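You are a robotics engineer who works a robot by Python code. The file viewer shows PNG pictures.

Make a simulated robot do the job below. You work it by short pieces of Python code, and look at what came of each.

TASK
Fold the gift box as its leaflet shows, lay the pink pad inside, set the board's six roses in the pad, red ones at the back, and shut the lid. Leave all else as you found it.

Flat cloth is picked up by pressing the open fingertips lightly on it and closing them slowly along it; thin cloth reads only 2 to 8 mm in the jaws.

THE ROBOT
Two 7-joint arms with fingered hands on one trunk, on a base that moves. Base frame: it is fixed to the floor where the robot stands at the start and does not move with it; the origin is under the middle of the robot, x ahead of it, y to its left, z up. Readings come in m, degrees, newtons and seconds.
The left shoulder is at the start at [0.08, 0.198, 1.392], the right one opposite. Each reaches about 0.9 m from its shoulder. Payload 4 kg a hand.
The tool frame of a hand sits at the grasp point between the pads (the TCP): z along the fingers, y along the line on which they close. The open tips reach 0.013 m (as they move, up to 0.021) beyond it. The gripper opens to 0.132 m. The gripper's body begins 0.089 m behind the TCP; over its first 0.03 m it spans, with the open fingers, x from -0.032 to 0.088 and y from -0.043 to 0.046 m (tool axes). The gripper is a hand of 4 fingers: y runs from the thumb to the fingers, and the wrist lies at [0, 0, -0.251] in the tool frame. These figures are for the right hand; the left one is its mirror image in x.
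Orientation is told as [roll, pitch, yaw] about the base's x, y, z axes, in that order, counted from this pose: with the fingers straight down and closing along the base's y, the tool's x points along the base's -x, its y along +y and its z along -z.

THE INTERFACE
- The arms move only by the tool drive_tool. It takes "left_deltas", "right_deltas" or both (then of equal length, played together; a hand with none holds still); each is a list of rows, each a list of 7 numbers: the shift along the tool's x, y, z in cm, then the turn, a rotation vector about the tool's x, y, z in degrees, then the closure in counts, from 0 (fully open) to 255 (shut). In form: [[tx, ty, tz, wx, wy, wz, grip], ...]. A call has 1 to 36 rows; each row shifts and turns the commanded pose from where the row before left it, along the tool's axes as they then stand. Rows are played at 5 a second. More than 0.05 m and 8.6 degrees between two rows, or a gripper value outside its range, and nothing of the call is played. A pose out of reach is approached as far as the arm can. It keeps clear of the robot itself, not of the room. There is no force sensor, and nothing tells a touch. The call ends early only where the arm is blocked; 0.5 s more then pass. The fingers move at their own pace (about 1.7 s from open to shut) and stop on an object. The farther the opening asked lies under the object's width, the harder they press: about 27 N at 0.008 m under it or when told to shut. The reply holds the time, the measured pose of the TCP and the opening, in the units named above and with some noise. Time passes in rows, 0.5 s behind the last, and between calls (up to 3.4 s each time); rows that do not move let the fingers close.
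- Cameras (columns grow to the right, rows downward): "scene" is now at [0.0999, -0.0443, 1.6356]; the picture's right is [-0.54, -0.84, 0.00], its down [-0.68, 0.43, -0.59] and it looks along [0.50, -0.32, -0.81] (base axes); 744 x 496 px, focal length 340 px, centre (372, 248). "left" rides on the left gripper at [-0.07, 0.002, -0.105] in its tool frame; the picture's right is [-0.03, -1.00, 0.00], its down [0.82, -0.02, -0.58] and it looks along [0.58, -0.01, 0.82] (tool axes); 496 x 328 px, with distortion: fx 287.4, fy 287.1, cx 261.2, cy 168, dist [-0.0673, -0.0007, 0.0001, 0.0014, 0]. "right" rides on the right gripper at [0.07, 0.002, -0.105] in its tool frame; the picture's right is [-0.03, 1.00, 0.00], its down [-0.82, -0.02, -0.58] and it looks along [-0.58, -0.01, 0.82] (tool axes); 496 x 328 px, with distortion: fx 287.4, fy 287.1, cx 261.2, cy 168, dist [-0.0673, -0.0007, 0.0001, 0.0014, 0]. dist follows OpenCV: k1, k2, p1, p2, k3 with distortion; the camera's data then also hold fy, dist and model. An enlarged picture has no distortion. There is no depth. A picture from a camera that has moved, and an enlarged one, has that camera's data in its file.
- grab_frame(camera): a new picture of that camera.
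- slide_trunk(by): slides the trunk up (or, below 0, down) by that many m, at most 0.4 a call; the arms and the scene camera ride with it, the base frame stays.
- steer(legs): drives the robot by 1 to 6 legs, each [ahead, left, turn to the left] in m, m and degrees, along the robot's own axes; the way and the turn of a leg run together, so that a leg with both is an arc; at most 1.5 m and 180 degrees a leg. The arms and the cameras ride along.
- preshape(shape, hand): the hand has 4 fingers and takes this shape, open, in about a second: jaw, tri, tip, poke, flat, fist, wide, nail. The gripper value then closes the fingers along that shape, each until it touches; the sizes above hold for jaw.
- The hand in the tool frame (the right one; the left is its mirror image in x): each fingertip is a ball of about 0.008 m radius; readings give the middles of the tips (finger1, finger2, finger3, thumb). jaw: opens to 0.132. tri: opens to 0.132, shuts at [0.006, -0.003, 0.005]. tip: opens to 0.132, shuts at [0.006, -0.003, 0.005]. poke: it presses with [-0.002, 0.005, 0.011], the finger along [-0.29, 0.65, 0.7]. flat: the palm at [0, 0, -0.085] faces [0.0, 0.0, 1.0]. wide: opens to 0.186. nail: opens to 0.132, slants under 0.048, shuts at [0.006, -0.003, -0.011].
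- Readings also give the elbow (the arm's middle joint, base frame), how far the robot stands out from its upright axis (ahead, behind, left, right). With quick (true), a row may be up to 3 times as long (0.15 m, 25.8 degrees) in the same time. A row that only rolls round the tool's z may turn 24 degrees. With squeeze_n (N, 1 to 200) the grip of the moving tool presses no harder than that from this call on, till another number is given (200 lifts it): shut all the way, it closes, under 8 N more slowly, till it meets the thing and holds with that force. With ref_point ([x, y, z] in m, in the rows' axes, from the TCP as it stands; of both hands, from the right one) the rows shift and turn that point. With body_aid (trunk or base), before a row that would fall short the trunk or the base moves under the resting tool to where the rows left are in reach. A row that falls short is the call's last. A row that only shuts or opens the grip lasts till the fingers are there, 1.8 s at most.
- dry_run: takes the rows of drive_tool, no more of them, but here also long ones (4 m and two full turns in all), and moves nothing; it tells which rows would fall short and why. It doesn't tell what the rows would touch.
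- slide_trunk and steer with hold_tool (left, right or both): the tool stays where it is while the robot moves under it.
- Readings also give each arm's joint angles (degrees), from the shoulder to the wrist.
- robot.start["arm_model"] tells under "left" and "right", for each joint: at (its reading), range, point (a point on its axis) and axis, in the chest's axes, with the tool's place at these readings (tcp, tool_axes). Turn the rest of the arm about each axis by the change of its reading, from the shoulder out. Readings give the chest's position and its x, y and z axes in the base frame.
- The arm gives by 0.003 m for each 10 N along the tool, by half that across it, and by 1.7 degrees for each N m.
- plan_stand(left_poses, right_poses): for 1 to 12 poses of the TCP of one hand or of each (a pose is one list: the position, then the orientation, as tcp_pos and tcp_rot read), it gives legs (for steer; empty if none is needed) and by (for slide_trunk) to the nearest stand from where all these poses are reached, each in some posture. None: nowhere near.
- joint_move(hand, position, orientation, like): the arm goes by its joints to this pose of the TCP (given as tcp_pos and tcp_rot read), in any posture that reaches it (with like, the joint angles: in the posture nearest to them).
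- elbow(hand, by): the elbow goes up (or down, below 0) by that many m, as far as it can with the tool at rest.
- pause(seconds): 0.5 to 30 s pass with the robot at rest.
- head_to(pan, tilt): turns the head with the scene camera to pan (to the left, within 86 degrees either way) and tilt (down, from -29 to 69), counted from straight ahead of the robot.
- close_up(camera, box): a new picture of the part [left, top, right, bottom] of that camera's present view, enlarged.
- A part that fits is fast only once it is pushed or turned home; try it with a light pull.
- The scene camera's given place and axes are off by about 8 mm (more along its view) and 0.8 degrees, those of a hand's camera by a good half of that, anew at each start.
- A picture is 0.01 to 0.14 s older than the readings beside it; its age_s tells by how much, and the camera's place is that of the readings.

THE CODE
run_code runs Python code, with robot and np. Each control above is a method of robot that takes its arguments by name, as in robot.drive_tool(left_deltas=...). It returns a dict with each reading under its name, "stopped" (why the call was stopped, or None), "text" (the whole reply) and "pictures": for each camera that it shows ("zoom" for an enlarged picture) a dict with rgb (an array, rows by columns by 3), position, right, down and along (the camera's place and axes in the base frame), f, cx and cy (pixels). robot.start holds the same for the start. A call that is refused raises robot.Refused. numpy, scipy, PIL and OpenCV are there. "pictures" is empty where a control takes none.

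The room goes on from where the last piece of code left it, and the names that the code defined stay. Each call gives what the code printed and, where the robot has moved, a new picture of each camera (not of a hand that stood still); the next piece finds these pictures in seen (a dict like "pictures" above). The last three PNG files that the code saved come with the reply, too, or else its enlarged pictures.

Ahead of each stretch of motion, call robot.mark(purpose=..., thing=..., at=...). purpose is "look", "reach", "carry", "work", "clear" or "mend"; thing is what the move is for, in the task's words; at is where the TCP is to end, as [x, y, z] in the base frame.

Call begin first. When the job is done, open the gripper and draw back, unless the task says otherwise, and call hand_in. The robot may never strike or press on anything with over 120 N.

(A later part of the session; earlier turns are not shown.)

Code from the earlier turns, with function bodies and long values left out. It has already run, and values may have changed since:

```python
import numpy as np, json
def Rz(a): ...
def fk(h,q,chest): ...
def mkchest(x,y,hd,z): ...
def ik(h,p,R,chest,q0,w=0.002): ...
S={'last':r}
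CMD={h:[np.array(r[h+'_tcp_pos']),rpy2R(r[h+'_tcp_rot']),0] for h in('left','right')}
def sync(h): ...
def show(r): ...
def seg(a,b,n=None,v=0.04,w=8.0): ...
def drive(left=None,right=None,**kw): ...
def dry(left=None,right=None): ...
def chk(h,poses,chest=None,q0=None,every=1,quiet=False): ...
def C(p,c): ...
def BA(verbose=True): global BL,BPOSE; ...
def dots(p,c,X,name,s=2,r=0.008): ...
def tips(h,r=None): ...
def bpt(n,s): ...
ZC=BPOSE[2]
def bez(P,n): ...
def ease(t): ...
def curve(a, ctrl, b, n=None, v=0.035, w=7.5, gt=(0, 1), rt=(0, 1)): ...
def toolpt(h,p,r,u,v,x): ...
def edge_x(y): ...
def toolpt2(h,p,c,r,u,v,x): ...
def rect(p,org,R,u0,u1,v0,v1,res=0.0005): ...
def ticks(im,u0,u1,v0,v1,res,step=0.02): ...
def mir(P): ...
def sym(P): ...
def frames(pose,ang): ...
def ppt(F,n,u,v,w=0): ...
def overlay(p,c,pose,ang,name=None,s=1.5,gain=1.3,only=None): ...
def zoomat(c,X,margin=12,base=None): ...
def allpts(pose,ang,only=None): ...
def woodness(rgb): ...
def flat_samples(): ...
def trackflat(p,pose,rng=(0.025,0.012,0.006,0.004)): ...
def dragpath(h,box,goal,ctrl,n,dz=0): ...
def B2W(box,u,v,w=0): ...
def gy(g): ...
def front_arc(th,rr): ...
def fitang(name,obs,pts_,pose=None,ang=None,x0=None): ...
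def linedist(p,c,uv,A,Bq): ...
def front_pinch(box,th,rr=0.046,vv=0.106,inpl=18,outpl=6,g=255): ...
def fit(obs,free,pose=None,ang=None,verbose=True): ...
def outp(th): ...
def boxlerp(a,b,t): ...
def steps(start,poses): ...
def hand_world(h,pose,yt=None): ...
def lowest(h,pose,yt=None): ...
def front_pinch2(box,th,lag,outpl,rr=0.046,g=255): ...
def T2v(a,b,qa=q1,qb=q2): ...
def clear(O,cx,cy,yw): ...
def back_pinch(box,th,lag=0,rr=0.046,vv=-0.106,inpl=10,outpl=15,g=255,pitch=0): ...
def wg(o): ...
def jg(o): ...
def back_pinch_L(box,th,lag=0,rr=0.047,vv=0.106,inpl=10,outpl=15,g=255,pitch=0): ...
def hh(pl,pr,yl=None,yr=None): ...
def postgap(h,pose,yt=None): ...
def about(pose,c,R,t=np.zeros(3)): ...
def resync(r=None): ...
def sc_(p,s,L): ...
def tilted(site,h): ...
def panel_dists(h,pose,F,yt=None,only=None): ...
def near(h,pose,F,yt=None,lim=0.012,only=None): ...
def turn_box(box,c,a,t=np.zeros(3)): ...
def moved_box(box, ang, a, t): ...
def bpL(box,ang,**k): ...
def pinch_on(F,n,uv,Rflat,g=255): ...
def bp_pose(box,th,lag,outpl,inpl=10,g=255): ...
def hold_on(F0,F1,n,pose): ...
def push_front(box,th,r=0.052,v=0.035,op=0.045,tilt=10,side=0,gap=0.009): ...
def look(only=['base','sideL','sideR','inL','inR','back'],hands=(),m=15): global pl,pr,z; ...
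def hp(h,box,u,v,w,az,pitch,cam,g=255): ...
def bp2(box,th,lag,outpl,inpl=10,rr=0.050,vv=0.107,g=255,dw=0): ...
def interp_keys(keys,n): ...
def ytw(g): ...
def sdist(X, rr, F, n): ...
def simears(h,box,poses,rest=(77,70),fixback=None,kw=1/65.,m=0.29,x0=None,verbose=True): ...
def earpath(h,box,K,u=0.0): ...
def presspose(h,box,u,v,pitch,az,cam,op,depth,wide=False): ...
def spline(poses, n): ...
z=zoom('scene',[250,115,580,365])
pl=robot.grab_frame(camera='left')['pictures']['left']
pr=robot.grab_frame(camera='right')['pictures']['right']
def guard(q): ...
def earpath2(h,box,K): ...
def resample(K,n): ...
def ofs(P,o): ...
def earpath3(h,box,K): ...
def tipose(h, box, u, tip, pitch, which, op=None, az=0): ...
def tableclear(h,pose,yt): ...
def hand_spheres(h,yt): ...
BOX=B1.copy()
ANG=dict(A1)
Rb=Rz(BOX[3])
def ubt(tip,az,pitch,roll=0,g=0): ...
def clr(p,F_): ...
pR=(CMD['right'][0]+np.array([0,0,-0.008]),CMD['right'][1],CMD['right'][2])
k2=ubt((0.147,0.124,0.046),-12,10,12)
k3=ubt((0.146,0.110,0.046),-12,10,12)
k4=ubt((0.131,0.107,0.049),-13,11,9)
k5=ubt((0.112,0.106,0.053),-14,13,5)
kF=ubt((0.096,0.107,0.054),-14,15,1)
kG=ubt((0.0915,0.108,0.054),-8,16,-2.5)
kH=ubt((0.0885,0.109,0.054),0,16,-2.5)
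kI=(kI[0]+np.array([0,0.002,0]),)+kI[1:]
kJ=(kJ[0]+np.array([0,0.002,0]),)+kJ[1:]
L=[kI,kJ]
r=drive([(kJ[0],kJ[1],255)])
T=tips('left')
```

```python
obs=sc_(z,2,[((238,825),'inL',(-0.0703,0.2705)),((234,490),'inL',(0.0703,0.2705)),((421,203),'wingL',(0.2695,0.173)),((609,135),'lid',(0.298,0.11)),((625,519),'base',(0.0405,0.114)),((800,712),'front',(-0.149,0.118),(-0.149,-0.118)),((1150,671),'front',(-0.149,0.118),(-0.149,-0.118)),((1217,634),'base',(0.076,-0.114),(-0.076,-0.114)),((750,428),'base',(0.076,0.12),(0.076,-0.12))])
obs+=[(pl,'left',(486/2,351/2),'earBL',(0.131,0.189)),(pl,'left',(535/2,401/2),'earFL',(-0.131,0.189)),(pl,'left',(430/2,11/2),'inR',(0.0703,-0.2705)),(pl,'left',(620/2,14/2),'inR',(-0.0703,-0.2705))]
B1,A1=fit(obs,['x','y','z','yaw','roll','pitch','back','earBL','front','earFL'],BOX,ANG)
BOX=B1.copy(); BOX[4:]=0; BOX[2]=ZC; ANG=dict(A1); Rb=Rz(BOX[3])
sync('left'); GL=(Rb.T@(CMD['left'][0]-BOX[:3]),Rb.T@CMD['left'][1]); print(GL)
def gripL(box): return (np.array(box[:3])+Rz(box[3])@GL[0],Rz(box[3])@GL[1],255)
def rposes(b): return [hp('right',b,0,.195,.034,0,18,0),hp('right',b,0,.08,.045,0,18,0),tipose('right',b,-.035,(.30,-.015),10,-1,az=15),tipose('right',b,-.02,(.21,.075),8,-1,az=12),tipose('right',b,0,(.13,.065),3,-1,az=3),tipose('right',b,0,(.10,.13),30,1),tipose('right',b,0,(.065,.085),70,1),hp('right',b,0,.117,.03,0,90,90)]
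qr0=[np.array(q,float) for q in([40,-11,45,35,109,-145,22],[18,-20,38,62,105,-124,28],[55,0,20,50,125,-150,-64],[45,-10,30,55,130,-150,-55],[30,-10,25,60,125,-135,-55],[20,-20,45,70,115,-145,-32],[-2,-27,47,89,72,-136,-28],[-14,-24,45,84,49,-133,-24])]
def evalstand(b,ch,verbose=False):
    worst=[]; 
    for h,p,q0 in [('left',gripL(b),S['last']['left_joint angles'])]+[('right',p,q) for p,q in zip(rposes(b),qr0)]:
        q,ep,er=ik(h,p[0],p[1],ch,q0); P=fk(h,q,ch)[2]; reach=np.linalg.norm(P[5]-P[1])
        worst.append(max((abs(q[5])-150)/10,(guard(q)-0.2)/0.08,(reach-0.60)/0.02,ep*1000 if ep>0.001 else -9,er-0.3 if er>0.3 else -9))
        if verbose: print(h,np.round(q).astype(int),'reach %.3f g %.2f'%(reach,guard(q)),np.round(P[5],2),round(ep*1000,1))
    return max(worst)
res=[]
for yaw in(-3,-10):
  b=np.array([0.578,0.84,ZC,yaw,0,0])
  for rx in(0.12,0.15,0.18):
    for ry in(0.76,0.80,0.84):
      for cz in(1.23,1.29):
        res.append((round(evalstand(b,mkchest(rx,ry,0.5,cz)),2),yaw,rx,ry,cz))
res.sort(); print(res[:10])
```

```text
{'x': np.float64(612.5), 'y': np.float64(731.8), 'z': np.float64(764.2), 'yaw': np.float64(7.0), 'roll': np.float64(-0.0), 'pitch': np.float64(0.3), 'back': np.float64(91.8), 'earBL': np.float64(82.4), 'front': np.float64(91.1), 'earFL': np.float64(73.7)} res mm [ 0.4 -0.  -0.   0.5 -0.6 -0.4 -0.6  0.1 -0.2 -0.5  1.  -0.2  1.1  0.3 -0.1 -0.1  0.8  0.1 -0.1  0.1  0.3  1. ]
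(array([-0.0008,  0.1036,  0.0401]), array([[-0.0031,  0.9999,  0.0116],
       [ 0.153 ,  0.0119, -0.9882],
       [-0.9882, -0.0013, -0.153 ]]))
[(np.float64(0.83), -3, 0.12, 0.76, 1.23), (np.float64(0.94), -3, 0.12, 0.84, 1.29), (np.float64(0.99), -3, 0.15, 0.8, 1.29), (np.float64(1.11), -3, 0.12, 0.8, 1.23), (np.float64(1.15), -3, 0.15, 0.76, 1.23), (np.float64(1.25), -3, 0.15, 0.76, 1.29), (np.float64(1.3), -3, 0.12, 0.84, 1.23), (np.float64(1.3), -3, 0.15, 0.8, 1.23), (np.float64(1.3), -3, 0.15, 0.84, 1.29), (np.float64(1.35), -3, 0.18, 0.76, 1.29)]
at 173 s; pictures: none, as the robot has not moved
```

```python
for b,ch in[(np.array([0.578,0.84,ZC,-3,0,0]),mkchest(0.15,0.80,0.5,1.29)),(np.array([0.578,0.84,ZC,-3,0,0]),mkchest(0.13,0.79,0.5,1.26)),(np.array([0.578,0.85,ZC,-3,0,0]),mkchest(0.1785,0.813,0.5,1.29))]:
    print(evalstand(b,ch,True))
```

```text
left [  27   12   19   34  128 -148   29] reach 0.611 g -0.09 [0.59 1.19 0.84] 0.0
right [  32   -8   45   33  115 -139   24] reach 0.565 g 0.07 [0.56 0.41 0.87] 0.0
right [  15  -15   35   57  110 -119   25] reach 0.531 g 0.06 [0.56 0.52 0.88] 0.0
right [  54   -2   28   41  135 -160  -52] reach 0.585 g 0.03 [0.45 0.31 0.84] 0.0
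right [  40  -21   41   63  140 -150  -39] reach 0.498 g 0.23 [0.48 0.39 0.92] 0.0
right [  25  -11   29   62  136 -138  -49] reach 0.534 g 0.08 [0.54 0.46 0.89] 0.0
right [  19  -19   41   74  110 -134  -43] reach 0.466 g 0.10 [0.56 0.5  0.98] 0.0
right [  -6  -22   47   85   71 -135  -24] reach 0.405 g -0.04 [0.57 0.64 1.07] 0.0
right [ -19  -18   45   78   49 -133  -19] reach 0.439 g -0.10 [0.57 0.72 1.04] 0.0
0.9876221344767032
left [  27   12   25   32  132 -151   35] reach 0.605 g -0.09 [0.59 1.19 0.84] 0.0
right [  29   -9   50   34  117 -139   29] reach 0.552 g 0.08 [0.56 0.41 0.87] 0.0
right [  12  -14   38   59  111 -118   30] reach 0.520 g 0.05 [0.56 0.52 0.88] 0.0
right [  50   -6   32   46  138 -158  -46] reach 0.565 g 0.07 [0.45 0.31 0.84] 0.0
right [  37  -21   42   67  138 -144  -37] reach 0.483 g 0.21 [0.48 0.39 0.92] 0.0
right [  23  -11   31   64  135 -134  -47] reach 0.521 g 0.07 [0.54 0.46 0.89] 0.0
right [  16  -17   43   73  111 -134  -38] reach 0.459 g 0.08 [0.56 0.5  0.98] 0.0
right [  -8  -19   53   80   74 -140  -18] reach 0.408 g -0.04 [0.57 0.64 1.07] 0.0
right [ -19  -15   50   73   53 -139  -14] reach 0.442 g -0.08 [0.57 0.72 1.04] 0.0
0.7819823780728796
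left [  29    2   28   36  131 -152   33] reach 0.594 g -0.02 [0.59 1.2  0.84] 0.0
right [  35  -15   50   35  117 -144   26] reach 0.550 g 0.14 [0.56 0.42 0.87] 0.0
right [  16  -21   37   61  111 -122   26] reach 0.514 g 0.10 [0.56 0.53 0.88] 0.0
right [  58   -9   46   26  133 -163  -56] reach 0.576 g 0.14 [0.45 0.32 0.84] 0.0
right [  44  -28   48   62  147 -159  -33] reach 0.486 g 0.32 [0.48 0.4  0.92] 0.0
right [  28  -17   31   65  139 -143  -46] reach 0.518 g 0.13 [0.54 0.47 0.89] 0.0
right [  21  -25   42   78  112 -137  -42] reach 0.447 g 0.15 [0.56 0.51 0.98] 0.0
right [  -6  -28   48   90   71 -135  -23] reach 0.381 g -0.05 [0.57 0.65 1.07] 0.0
right [ -20  -24   47   83   50 -134  -17] reach 0.416 g -0.14 [0.57 0.73 1.04] 0.0
1.5487766445612103
at 173 s; pictures: none, as the robot has not moved
```

```python
def rposes(b): return [hp('right',b,0,.195,.034,0,18,0),hp('right',b,0,.08,.045,0,18,0),tipose('right',b,-.075,(.28,-.015),10,-1,az=28),tipose('right',b,-.03,(.21,.075),8,-1,az=16),tipose('right',b,0,(.13,.065),3,-1,az=3),tipose('right',b,0,(.10,.13),30,1),tipose('right',b,0,(.065,.085),70,1),hp('right',b,0,.117,.03,0,90,90)]
TG=np.array([0.563,0.84,ZC,-1.5,0,0])
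for ch in[mkchest(0.135,0.80,0.5,1.29),mkchest(0.12,0.80,0.5,1.29),mkchest(0.12,0.79,0.5,1.26)]:
    print(evalstand(TG,ch,True))
```

```text
left [  28    9   21   36  128 -147   29] reach 0.606 g -0.07 [0.57 1.19 0.84] 0.0
right [  31   -5   43   31  115 -140   24] reach 0.572 g 0.05 [0.55 0.41 0.87] 0.0
right [  14  -13   35   56  111 -121   26] reach 0.536 g 0.05 [0.55 0.52 0.88] 0.0
right [  61  -17   28   59  133 -153  -52] reach 0.541 g 0.26 [0.36 0.35 0.84] 0.0
right [  42  -23   40   67  138 -148  -40] reach 0.490 g 0.26 [0.45 0.39 0.92] 0.0
right [  25   -9   28   60  137 -140  -49] reach 0.540 g 0.07 [0.54 0.46 0.89] 0.0
right [  18  -17   40   72  111 -136  -43] reach 0.473 g 0.09 [0.55 0.5  0.98] 0.0
right [  -6  -21   47   84   71 -135  -25] reach 0.409 g -0.04 [0.56 0.64 1.07] 0.0
right [ -18  -17   45   77   49 -133  -20] reach 0.441 g -0.09 [0.56 0.72 1.04] 0.0
0.8022817067124078
left [  27   14   17   35  126 -144   26] reach 0.615 g -0.11 [0.57 1.19 0.84] 0.0
right [  30   -1   40   30  114 -138   23] reach 0.581 g 0.01 [0.55 0.41 0.87] 0.0
right [  14   -9   33   53  110 -120   25] reach 0.546 g 0.04 [0.55 0.52 0.88] 0.0
right [  59  -15   26   60  130 -148  -55] reach 0.545 g 0.22 [0.36 0.35 0.84] 0.0
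right [  40  -20   39   66  136 -144  -43] reach 0.497 g 0.23 [0.45 0.39 0.92] 0.0
right [  24   -6   27   57  136 -138  -50] reach 0.549 g 0.04 [0.54 0.46 0.89] 0.0
right [  18  -14   39   69  110 -134  -44] reach 0.483 g 0.07 [0.55 0.5  0.98] 0.0
right [  -6  -18   46   81   71 -135  -25] reach 0.422 g -0.03 [0.56 0.64 1.07] 0.0
right [ -18  -14   43   75   49 -133  -21] reach 0.453 g -0.07 [0.56 0.72 1.04] 0.0
0.742269819268504
left [  28    8   27   35  133 -151   37] reach 0.597 g -0.06 [0.57 1.19 0.84] 0.0
right [  29   -8   49   33  118 -140   29] reach 0.556 g 0.06 [0.55 0.41 0.87] 0.0
right [  12  -13   38   58  112 -120   31] reach 0.523 g 0.05 [0.55 0.52 0.88] 0.0
right [  57  -21   31   66  134 -150  -48] reach 0.515 g 0.30 [0.36 0.35 0.84] 0.0
right [  39  -24   42   71  137 -143  -38] reach 0.471 g 0.26 [0.45 0.39 0.92] 0.0
right [  22  -10   31   63  136 -136  -46] reach 0.525 g 0.06 [0.54 0.46 0.89] 0.0
right [  16  -16   44   72  112 -136  -38] reach 0.463 g 0.08 [0.55 0.5  0.98] 0.0
right [  -7  -19   53   80   75 -140  -19] reach 0.408 g -0.04 [0.56 0.64 1.07] 0.0
right [ -19  -15   50   74   53 -139  -15] reach 0.440 g -0.08 [0.56 0.72 1.04] 0.0
1.3051840716802736
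at 173 s; pictures: none, as the robot has not moved
```

```python
robot.mark(purpose='carry',thing='gift box',at=[float(x) for x in gripL(TG)[0]])
r=robot.steer(legs=[[-0.047,-0.012,0]],hold_tool='both')
S['last']=r; show(r); sync('left'); sync('right')
def inbox(b,pose): R=Rz(b[3]); return (R.T@(pose[0]-b[:3]),R.T@pose[1],pose[2])
def frombox(b,pose): R=Rz(b[3]); return (np.array(b[:3])+R@pose[0],R@pose[1],pose[2])
Z0=np.zeros(6); Z0[2]=0
GL=inbox(BOX,CMD['left'])[:2]
k0=inbox(BOX,CMD['right']); print(k0[0])
g4=wg(0.04)
rel=spline([k0,hp('right',Z0,0,.025,.045,0,60,0,g4),hp('right',Z0,0,.10,.05,0,40,0,wg(0.06)),hp('right',Z0,0,.17,.046,0,26,0,wg(0.10)),hp('right',Z0,0,.208,.040,0,20,0,0)],11)
L=[];Rr=[]
for i,p in enumerate(rel):
    s=ease(np.clip((i-0.5)/9.5,0,1)); b=BOX+(TG-BOX)*s; L.append(gripL(b)); Rr.append(frombox(b,p))
    print(np.round(p[0],3),near('right',Rr[-1],frames(b,ANG),ytw(p[2]),lim=0.008))
steps(CMD['left'],L); steps(CMD['right'],Rr); o=chk('right',Rr,every=3); print([round(guard(x[0]),2) for x in o]); d=dry(L,Rr)
```

```text
t 175.6 stopped: None base [0.1339, 0.8006, 0.2] chest z 1.29
  left [0.598  0.8347 0.8022] [-0.7, -81.1, -81.4] open 0.1556 | err mm [-1.1  0.2  0.2] deg 0.2 q [12.2, -0.9, 19.7, 52.1, 116.4, -111.8, 16.9]
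  right [0.6137 0.7212 0.7841] [0.4, 20.4, -81.4] open 0.0412 | err mm [ 3.1 -1.4  8.2] deg 0.7 q [-3.6, -13.0, 57.6, 49.9, 59.9, -117.3, 36.7]
[-0.0001 -0.0107  0.0222]
[-0.    -0.016  0.036] {}
[-0.    -0.024  0.045] {}
[ 0.    -0.036  0.047] {}
[ 0.    -0.052  0.048] {}
[ 0.    -0.071  0.049] {}
[ 0.    -0.092  0.05 ] {}
[ 0.    -0.112  0.05 ] {}
[ 0.    -0.135  0.049] {'earBR': (5, (-18, 52, -48)), 'earFR': (6, (-18, -52, -48))}
[ 0.    -0.159  0.047] {'earBR': (2, (-18, 58, -17)), 'earFR': (3, (-18, -58, -17))}
[ 0.    -0.183  0.044] {'earBR': (-8, (-18, 73, 5)), 'earFR': (-9, (-18, -73, 5))}
[ 0.    -0.208  0.04 ] {}
max step cm 1.5 deg 1.1
max step cm 1.9 deg 4.8
0 [0.614 0.716 0.798] q [   0  -13   59   48   66 -120   36] e 0.0mm 0.0 post 1.094 dq 6 elbow [0.32 0.61 1.04] wr [0.63 0.61 1.03]
3 [0.606 0.704 0.81 ] q [   9  -13   59   45   81 -123   33] e 0.0mm 0.0 post 1.061 dq 5 elbow [0.32 0.59 1.04] wr [0.62 0.55 1.01]
6 [0.587 0.684 0.812] q [  18  -14   58   40   95 -127   28] e 0.0mm 0.0 post 1.001 dq 5 elbow [0.31 0.58 1.03] wr [0.59 0.48 0.96]
9 [0.563 0.649 0.806] q [  29  -10   53   30  109 -136   24] e 0.0mm 0.0 post 0.930 dq 4 elbow [0.31 0.55 1.03] wr [0.56 0.42 0.91]
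10 [0.558 0.632 0.802] q [  32   -5   49   25  113 -140   23] e 0.0mm 0.0 post 0.905 dq 5 elbow [0.32 0.54 1.03] wr [0.55 0.4  0.89]
[np.float64(-0.0), np.float64(0.01), np.float64(0.02), np.float64(0.03), np.float64(0.05), np.float64(0.06), np.float64(0.08), np.float64(0.09), np.float64(0.09), np.float64(0.08), np.float64(0.05)]
every row is in reach
left fingertips at the last pose, as now bent (base frame): [[0.646, 0.941, 0.821], [0.647, 0.947, 0.785], [0.481, 0.948, 0.785], [0.482, 0.941, 0.822]]
right fingertips at the last pose, as now bent (base frame): [[0.586, 0.642, 0.817], [0.586, 0.63, 0.783], [0.531, 0.631, 0.783], [0.53, 0.644, 0.818]]
at 176 s; pictures: scene, left
```

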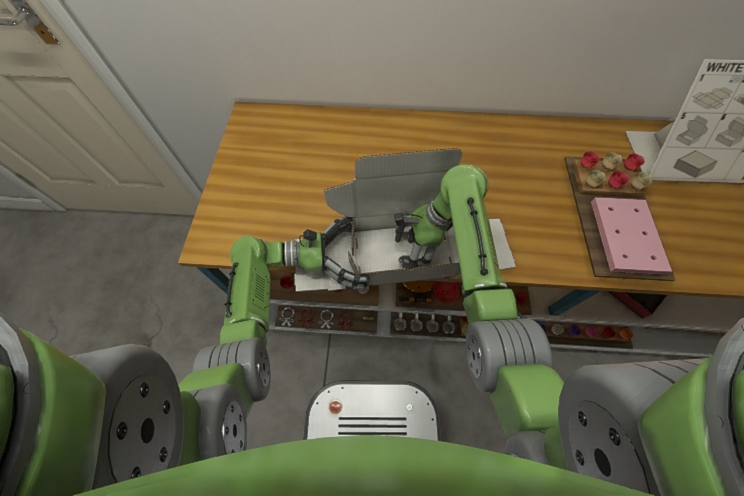

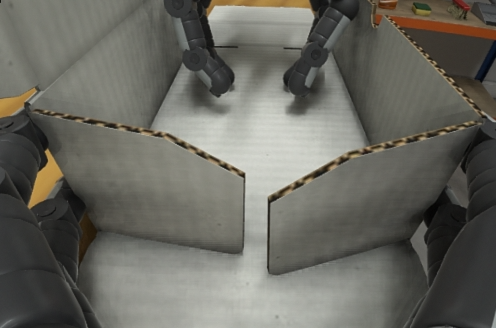

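```python
rel=spline([k0,hp('right',Z0,0,.025,.045,0,60,0,g4),hp('right',Z0,0,.10,.05,0,40,0,g4),hp('right',Z0,0,.17,.046,0,26,0,wg(0.06)),hp('right',Z0,0,.207,.040,0,20,0,wg(0.125))],10)+[hp('right',Z0,0,.210,.038,0,19,0,0)]
L=[];Rr=[]
for i,p in enumerate(rel):
    s=ease(np.clip((i-0.5)/9.5,0,1)); b=BOX+(TG-BOX)*s; L.append(gripL(b)); Rr.append(frombox(b,p))
robot.mark(purpose='carry',thing='gift box',at=[float(x) for x in L[-1][0]])
r=drive(L,Rr)
BOX=TG.copy(); Rb=Rz(BOX[3]); ANG.update(earBR=2,earFR=2)
look(only=['base','sideR','inR','back','wingR','wingL','sideL'],hands=['left','right'],m=25)
print(r['left_fingertips'])
```

```text
t 178.2 stopped: None base [0.1339, 0.8006, 0.2] chest z 1.2905
  left [0.5654 0.9412 0.8051] [0.1, -80.9, -90.5] open 0.1551 | err mm [ 1.5 -2.7  2.9] deg 0.3 q [27.8, 7.6, 21.2, 38.8, 128.6, -146.7, 30.3]
  right [0.5583 0.6295 0.8002] [0.1, 71.2, -91.3] open 0.0962 | err mm [ 0.8 -0.6  0.3] deg 0.2 q [32.8, -4.9, 50.1, 22.6, 113.6, -140.3, 21.3]
[[-0.0175, 0.0817, -0.0024], [0.0176, 0.0838, -0.0022], [0.0179, -0.0825, -0.001], [-0.0188, -0.08, 0.0002]]
at 179 s; pictures: scene, right, left, a.png, b.png, c.png
```

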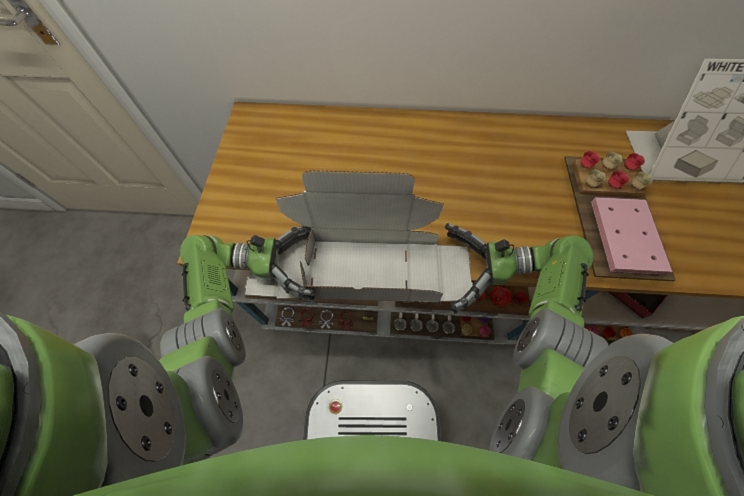

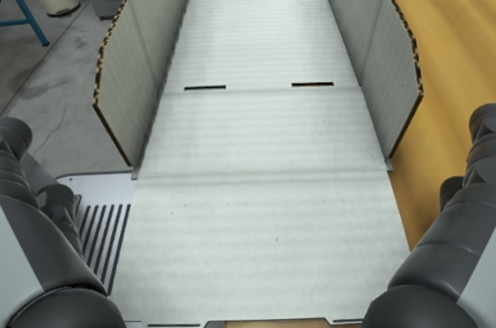

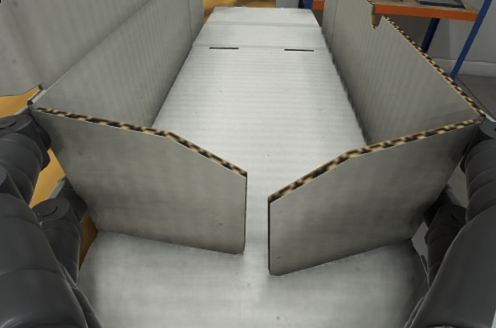

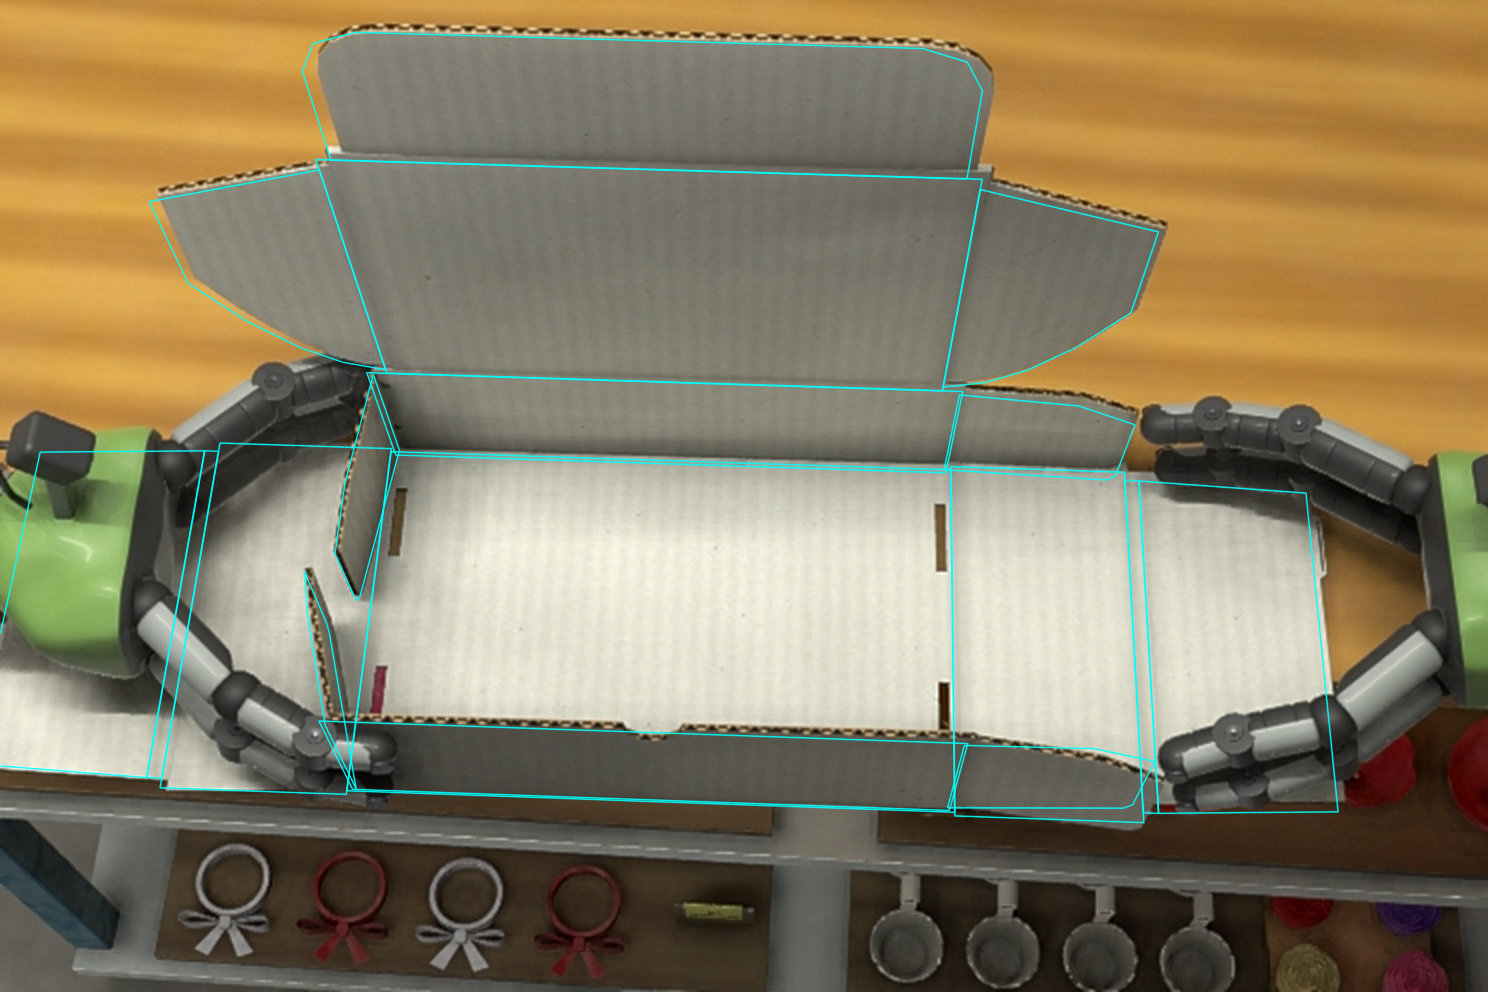

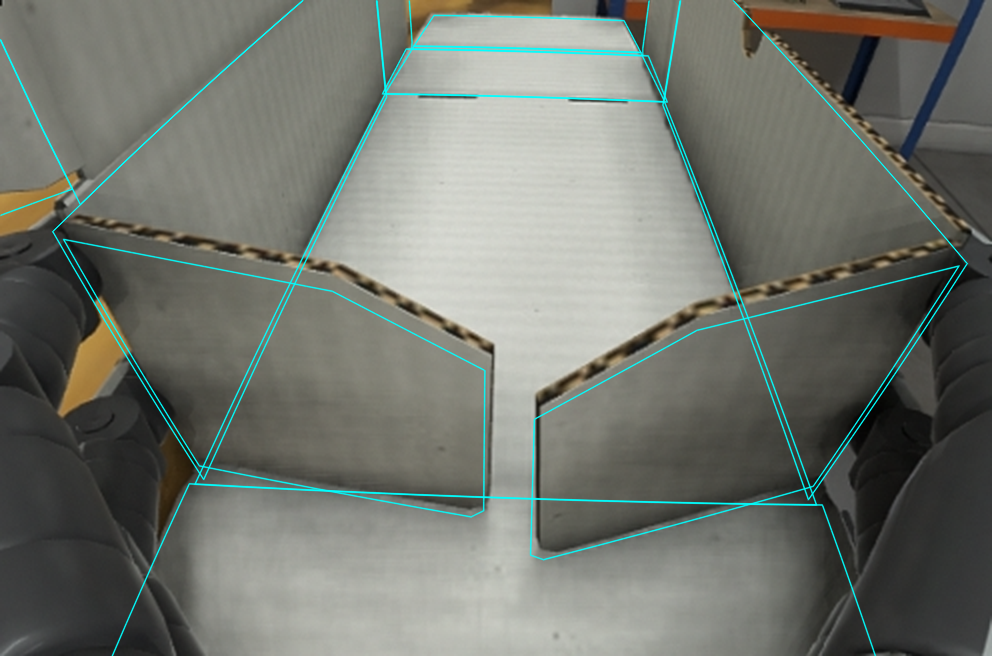

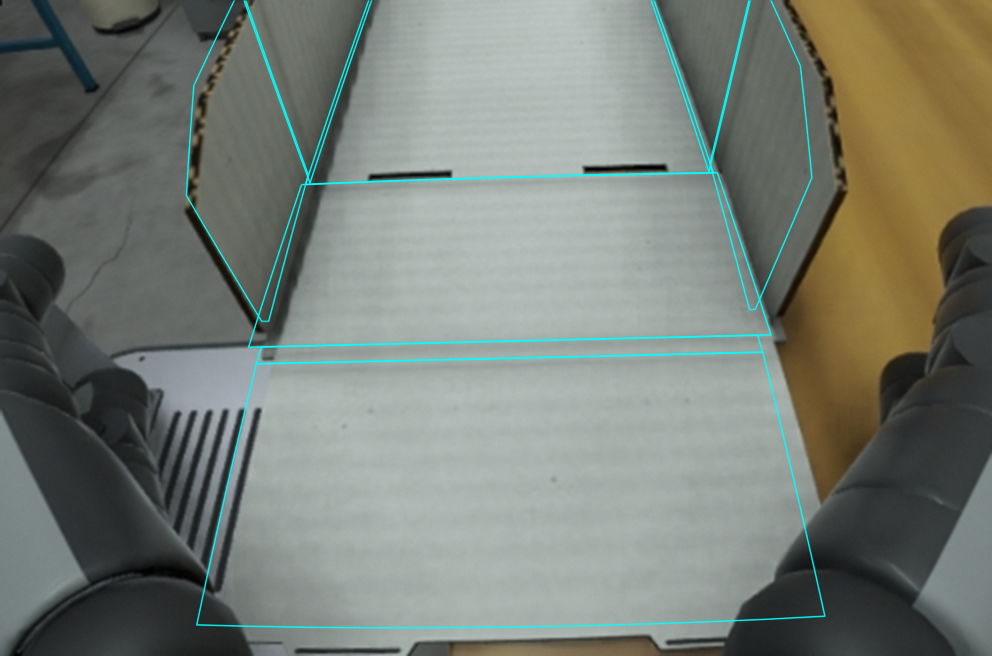

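```python
obs=sc_(z,2,[((159,191),'wingL',(0.2695,0.173)),((1166,225),'wingR',(0.2695,-0.173)),((397,522),'base',(0.0405,0.114)),((940,538),'base',(0.0405,-0.114)),((500,722),'front',(-0.149,0.118),(-0.149,-0.118)),((850,732),'front',(-0.149,0.118),(-0.149,-0.118)),((1137,410),'earBR',(0.131,-0.189))])
obs+=[(pr,'right',(410/2,175/2),'base',(-0.0405,-0.114)),(pr,'right',(625/2,168/2),'base',(0.0405,-0.114)),(pr,'right',(189/2,208/2),'earFR',(-0.131,-0.189)),(pr,'right',(842/2,190/2),'earBR',(0.131,-0.189)),(pr,'right',(787/2,341/2),'sideR',(0.0775,-0.194)),(pr,'right',(550/2,638/2),'inR',(0.07,-0.2705),(-0.07,-0.2705)),
(pl,'left',(492/2,346/2),'earBL',(0.131,0.189)),(pl,'left',(538/2,396/2),'earFL',(-0.131,0.189)),(pl,'left',(432/2,14/2),'inR',(0.0703,-0.2705)),(pl,'left',(623/2,18/2),'inR',(-0.0703,-0.2705))]
B1,A1=fit(obs,['x','y','z','yaw','roll','pitch','back','front','earBR','earFR','earBL','earFL'],BOX,ANG)
BOX=B1.copy(); BOX[4:]=0; BOX[2]=ZC; ANG=dict(A1); Rb=Rz(BOX[3])
cap=hp('right',BOX,0,.166,.036,0,17,0,0)
Rr=seg(CMD['right'],cap,n=3)
print(near('right',cap,frames(BOX,ANG),0.101))
robot.mark(purpose='reach',thing='gift box right ears',at=[float(x) for x in cap[0]])
r=drive(None,Rr); print(r['right_fingertips'])
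look(only=['base','sideR','inR','back','wingR'],hands=['right'],m=25)
```

```text
{'x': np.float64(564.5), 'y': np.float64(837.6), 'z': np.float64(764.3), 'yaw': np.float64(-1.2), 'roll': np.float64(0.4), 'pitch': np.float64(0.3), 'back': np.float64(92.3), 'front': np.float64(91.0), 'earBR': np.float64(-0.2), 'earFR': np.float64(2.2), 'earBL': np.float64(83.8), 'earFL': np.float64(73.2)} res mm [-0.9  0.6  0.8 -0.4  1.1  0.7  0.9  0.8 -0.2 -0.7  1.4  0.3 -1.8 -0.4 -1.  -0.  -0.  -1.8 -0.6 -1.7 -1.4  0.9  0.1 -1.2 -1.2 -1.  -0.1 -1.6  0.8 -2.6  0.7]
{'earBR': (10, (18, 87, -43)), 'earFR': (12, (18, -87, -43))}
t 180.0 stopped: None base [0.1339, 0.8006, 0.2] chest z 1.2905
  left [0.5654 0.9412 0.8049] [0.1, -80.9, -90.1] open 0.1551 | err mm [ 1.5 -2.7  2.7] deg 0.7 q [27.8, 7.7, 21.2, 38.8, 128.6, -146.7, 30.4]
  right [0.5615 0.6705 0.7965] [-0.7, 73.1, -91.9] open 0.185 | err mm [ 0.4 -1.1 -1.4] deg 0.2 q [27.5, -7.6, 49.7, 25.0, 113.2, -134.1, 19.3]
[[0.0183, 0.1015, -0.0132], [-0.0172, 0.1012, -0.0119], [-0.0183, -0.1032, -0.0124], [0.0191, -0.1012, -0.0136]]
at 180 s; pictures: scene, right, a.png, c.png
```

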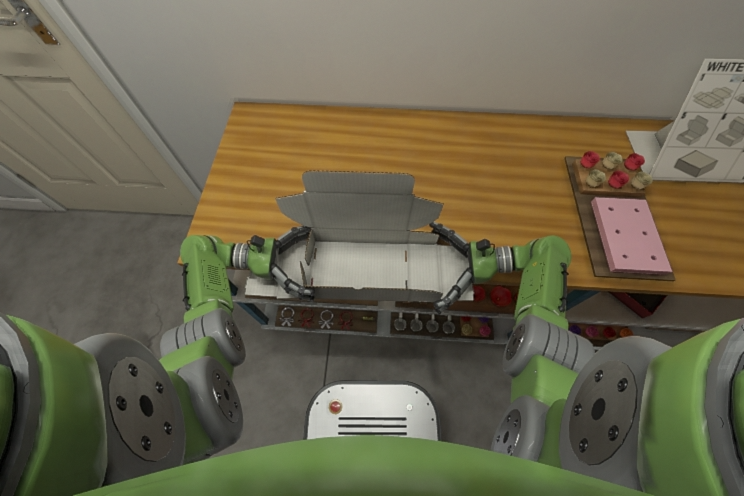

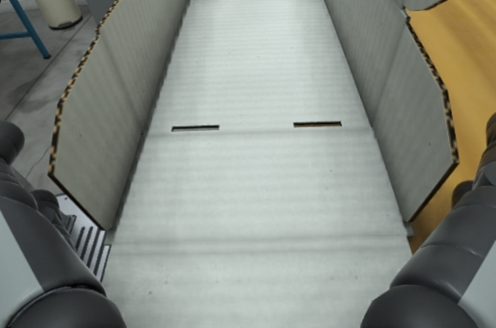

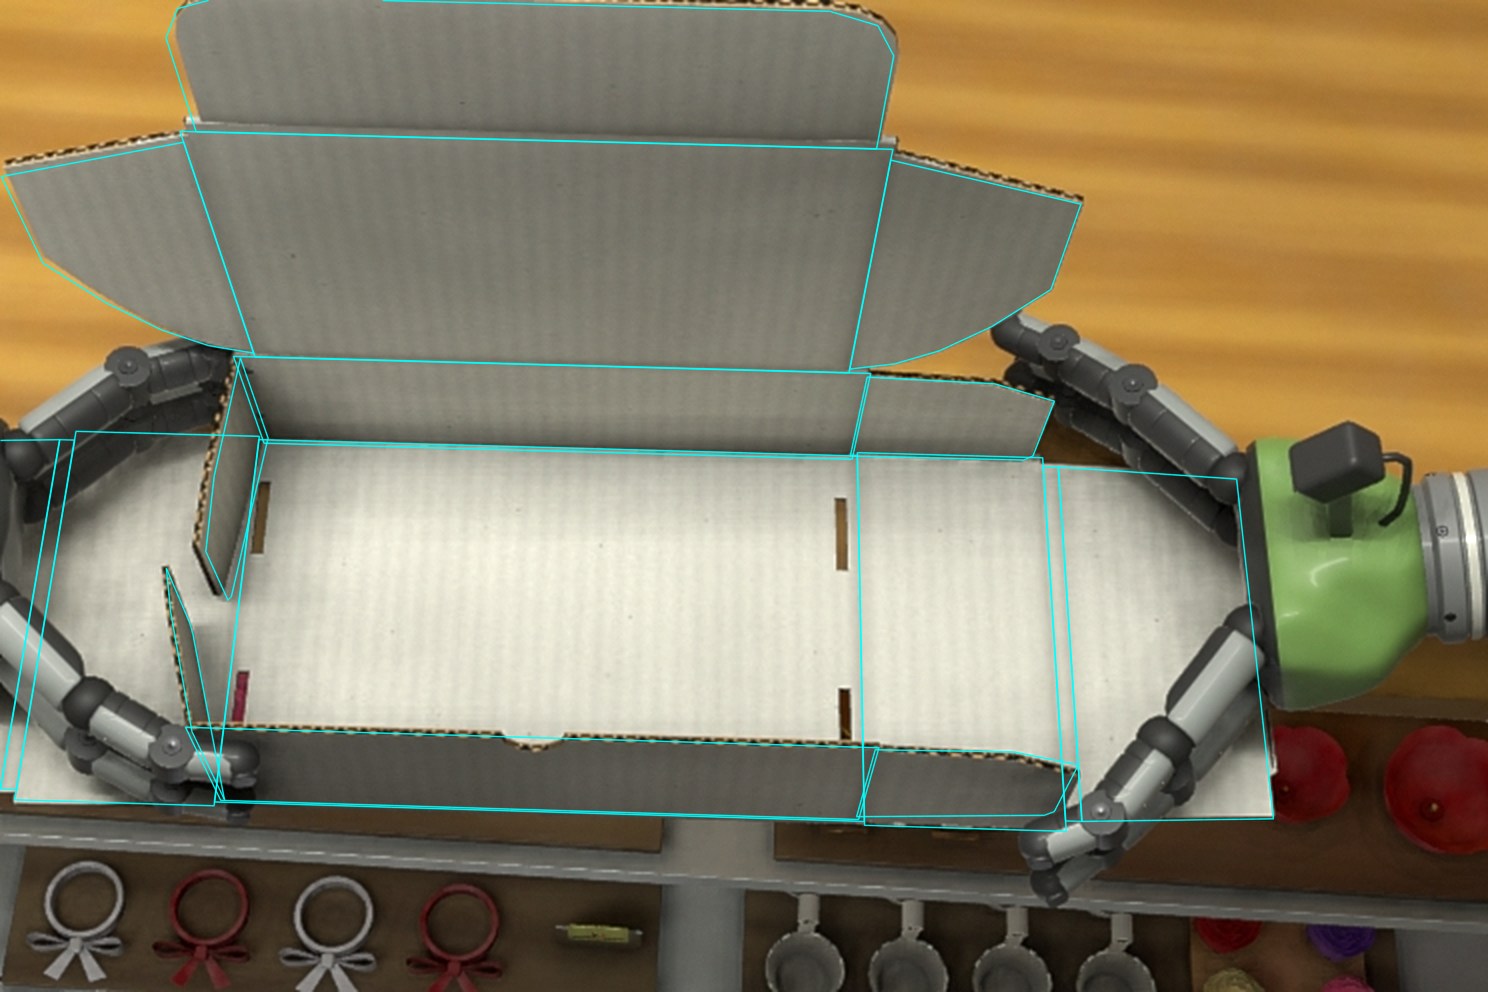

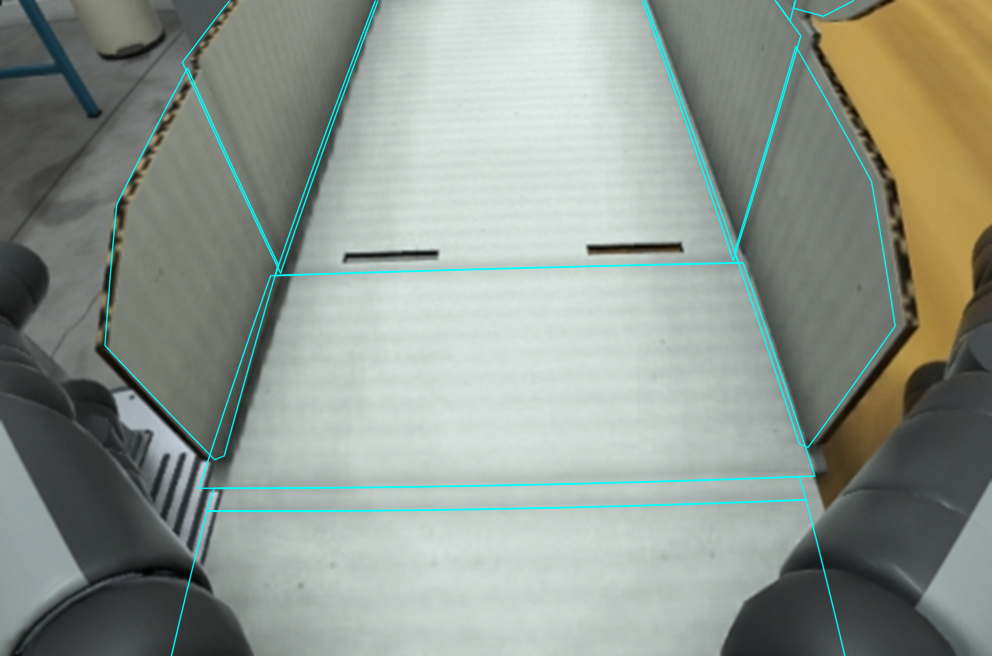

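```python
robot.mark(purpose='work',thing='gift box right ears',at=[float(x) for x in cap[0]])
r=drive(None,[(cap[0],cap[1],wg(0.06))]); print(r['right_fingertips'])
ANG.update(earBR=54,earFR=54)
look(only=['base','sideR','inR','back','wingR'],hands=['right'],m=25)
```

```text
t 181.1 stopped: None base [0.1339, 0.8005, 0.2] chest z 1.2905
  left [0.5654 0.9415 0.8047] [-0.4, -80.9, -89.8] open 0.1549 | err mm [ 1.5 -2.4  2.5] deg 0.5 q [27.8, 7.8, 21.1, 38.7, 128.5, -146.7, 30.4]
  right [0.5614 0.6705 0.7968] [-0.7, 73.1, -91.9] open 0.1411 | err mm [ 0.3 -1.1 -1.1] deg 0.2 q [27.5, -7.7, 49.8, 25.1, 113.2, -134.0, 19.4]
[[0.0184, 0.0769, 0.003], [-0.0178, 0.0693, 0.0048], [-0.0171, -0.0748, 0.0039], [0.0192, -0.085, -0.0011]]
at 182 s; pictures: scene, right, a.png, c.png
```

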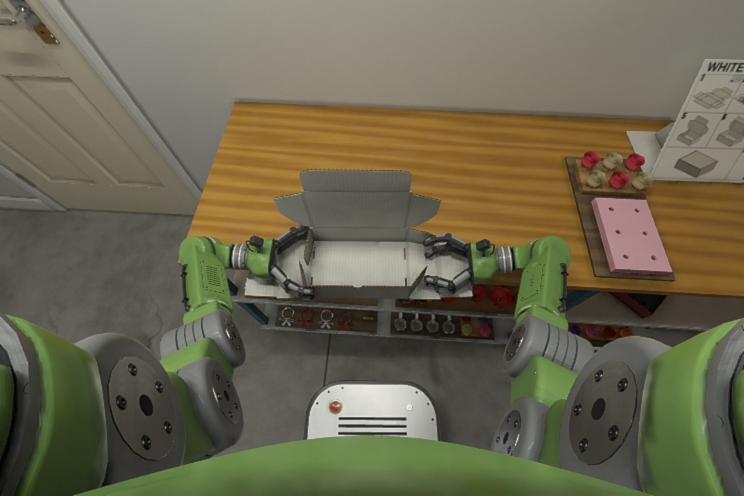

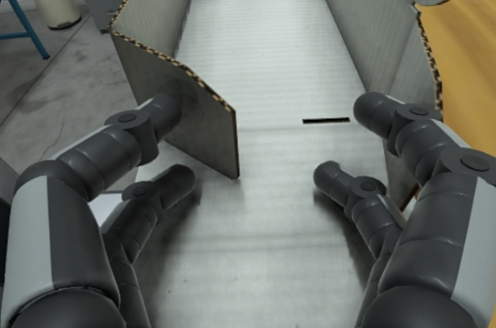

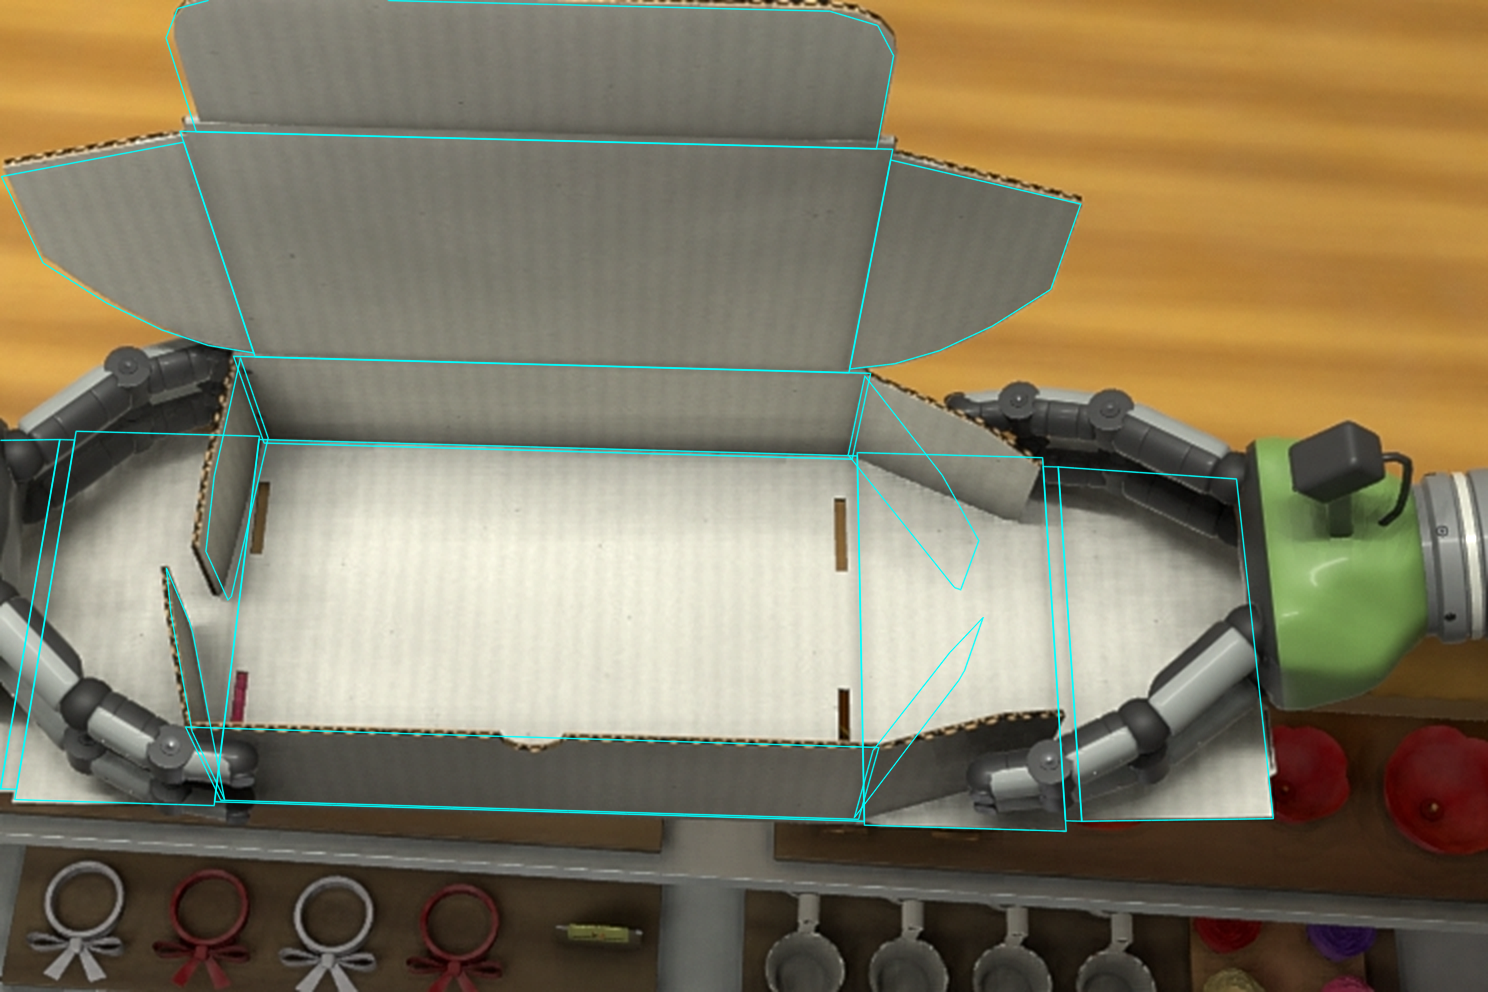

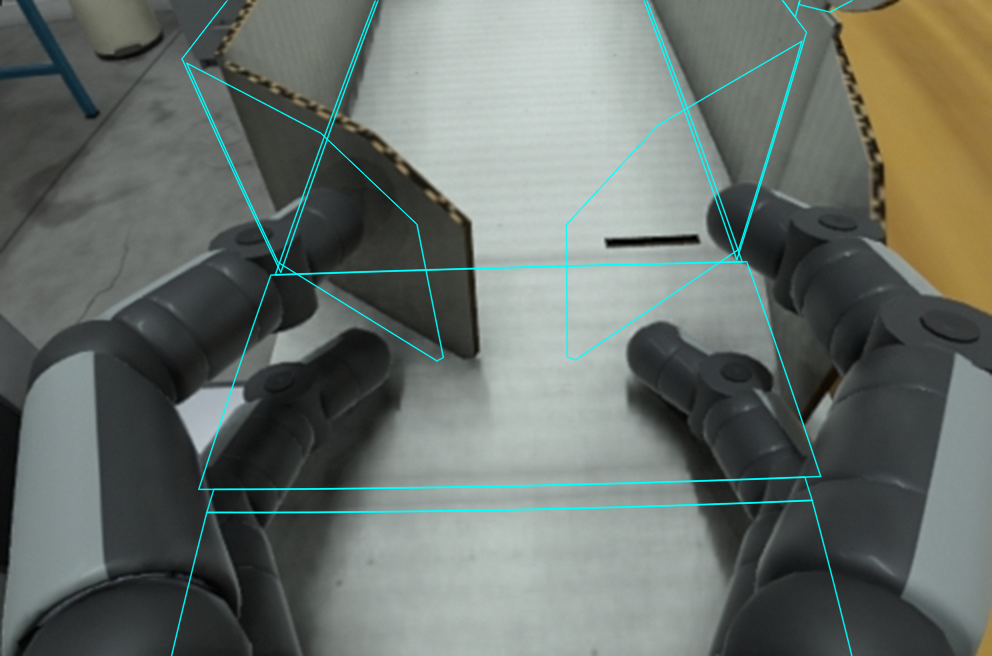

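```python
look(only=['base','sideR','inR','back','wingR'],hands=['left','right'],m=25)
d=robot.dry_run(right_deltas=[[0,0,0,0,0,0,wg(0.06)]]); print(d['text'])
print({k:v for k,v in d.items() if k not in('pictures','text')})
```

```text
every row is in reach
right fingertips at the last pose, as now bent (base frame): [[0.613, 0.679, 0.814], [0.598, 0.67, 0.779], [0.523, 0.671, 0.779], [0.524, 0.682, 0.814]]
{'stopped': None, 'every row is in reach': '', 'right fingertips at the last pose, as now bent (base frame)': [[0.613, 0.679, 0.814], [0.598, 0.67, 0.779], [0.523, 0.671, 0.779], [0.524, 0.682, 0.814]]}
at 182 s; pictures: scene, a.png, b.png, c.png
```

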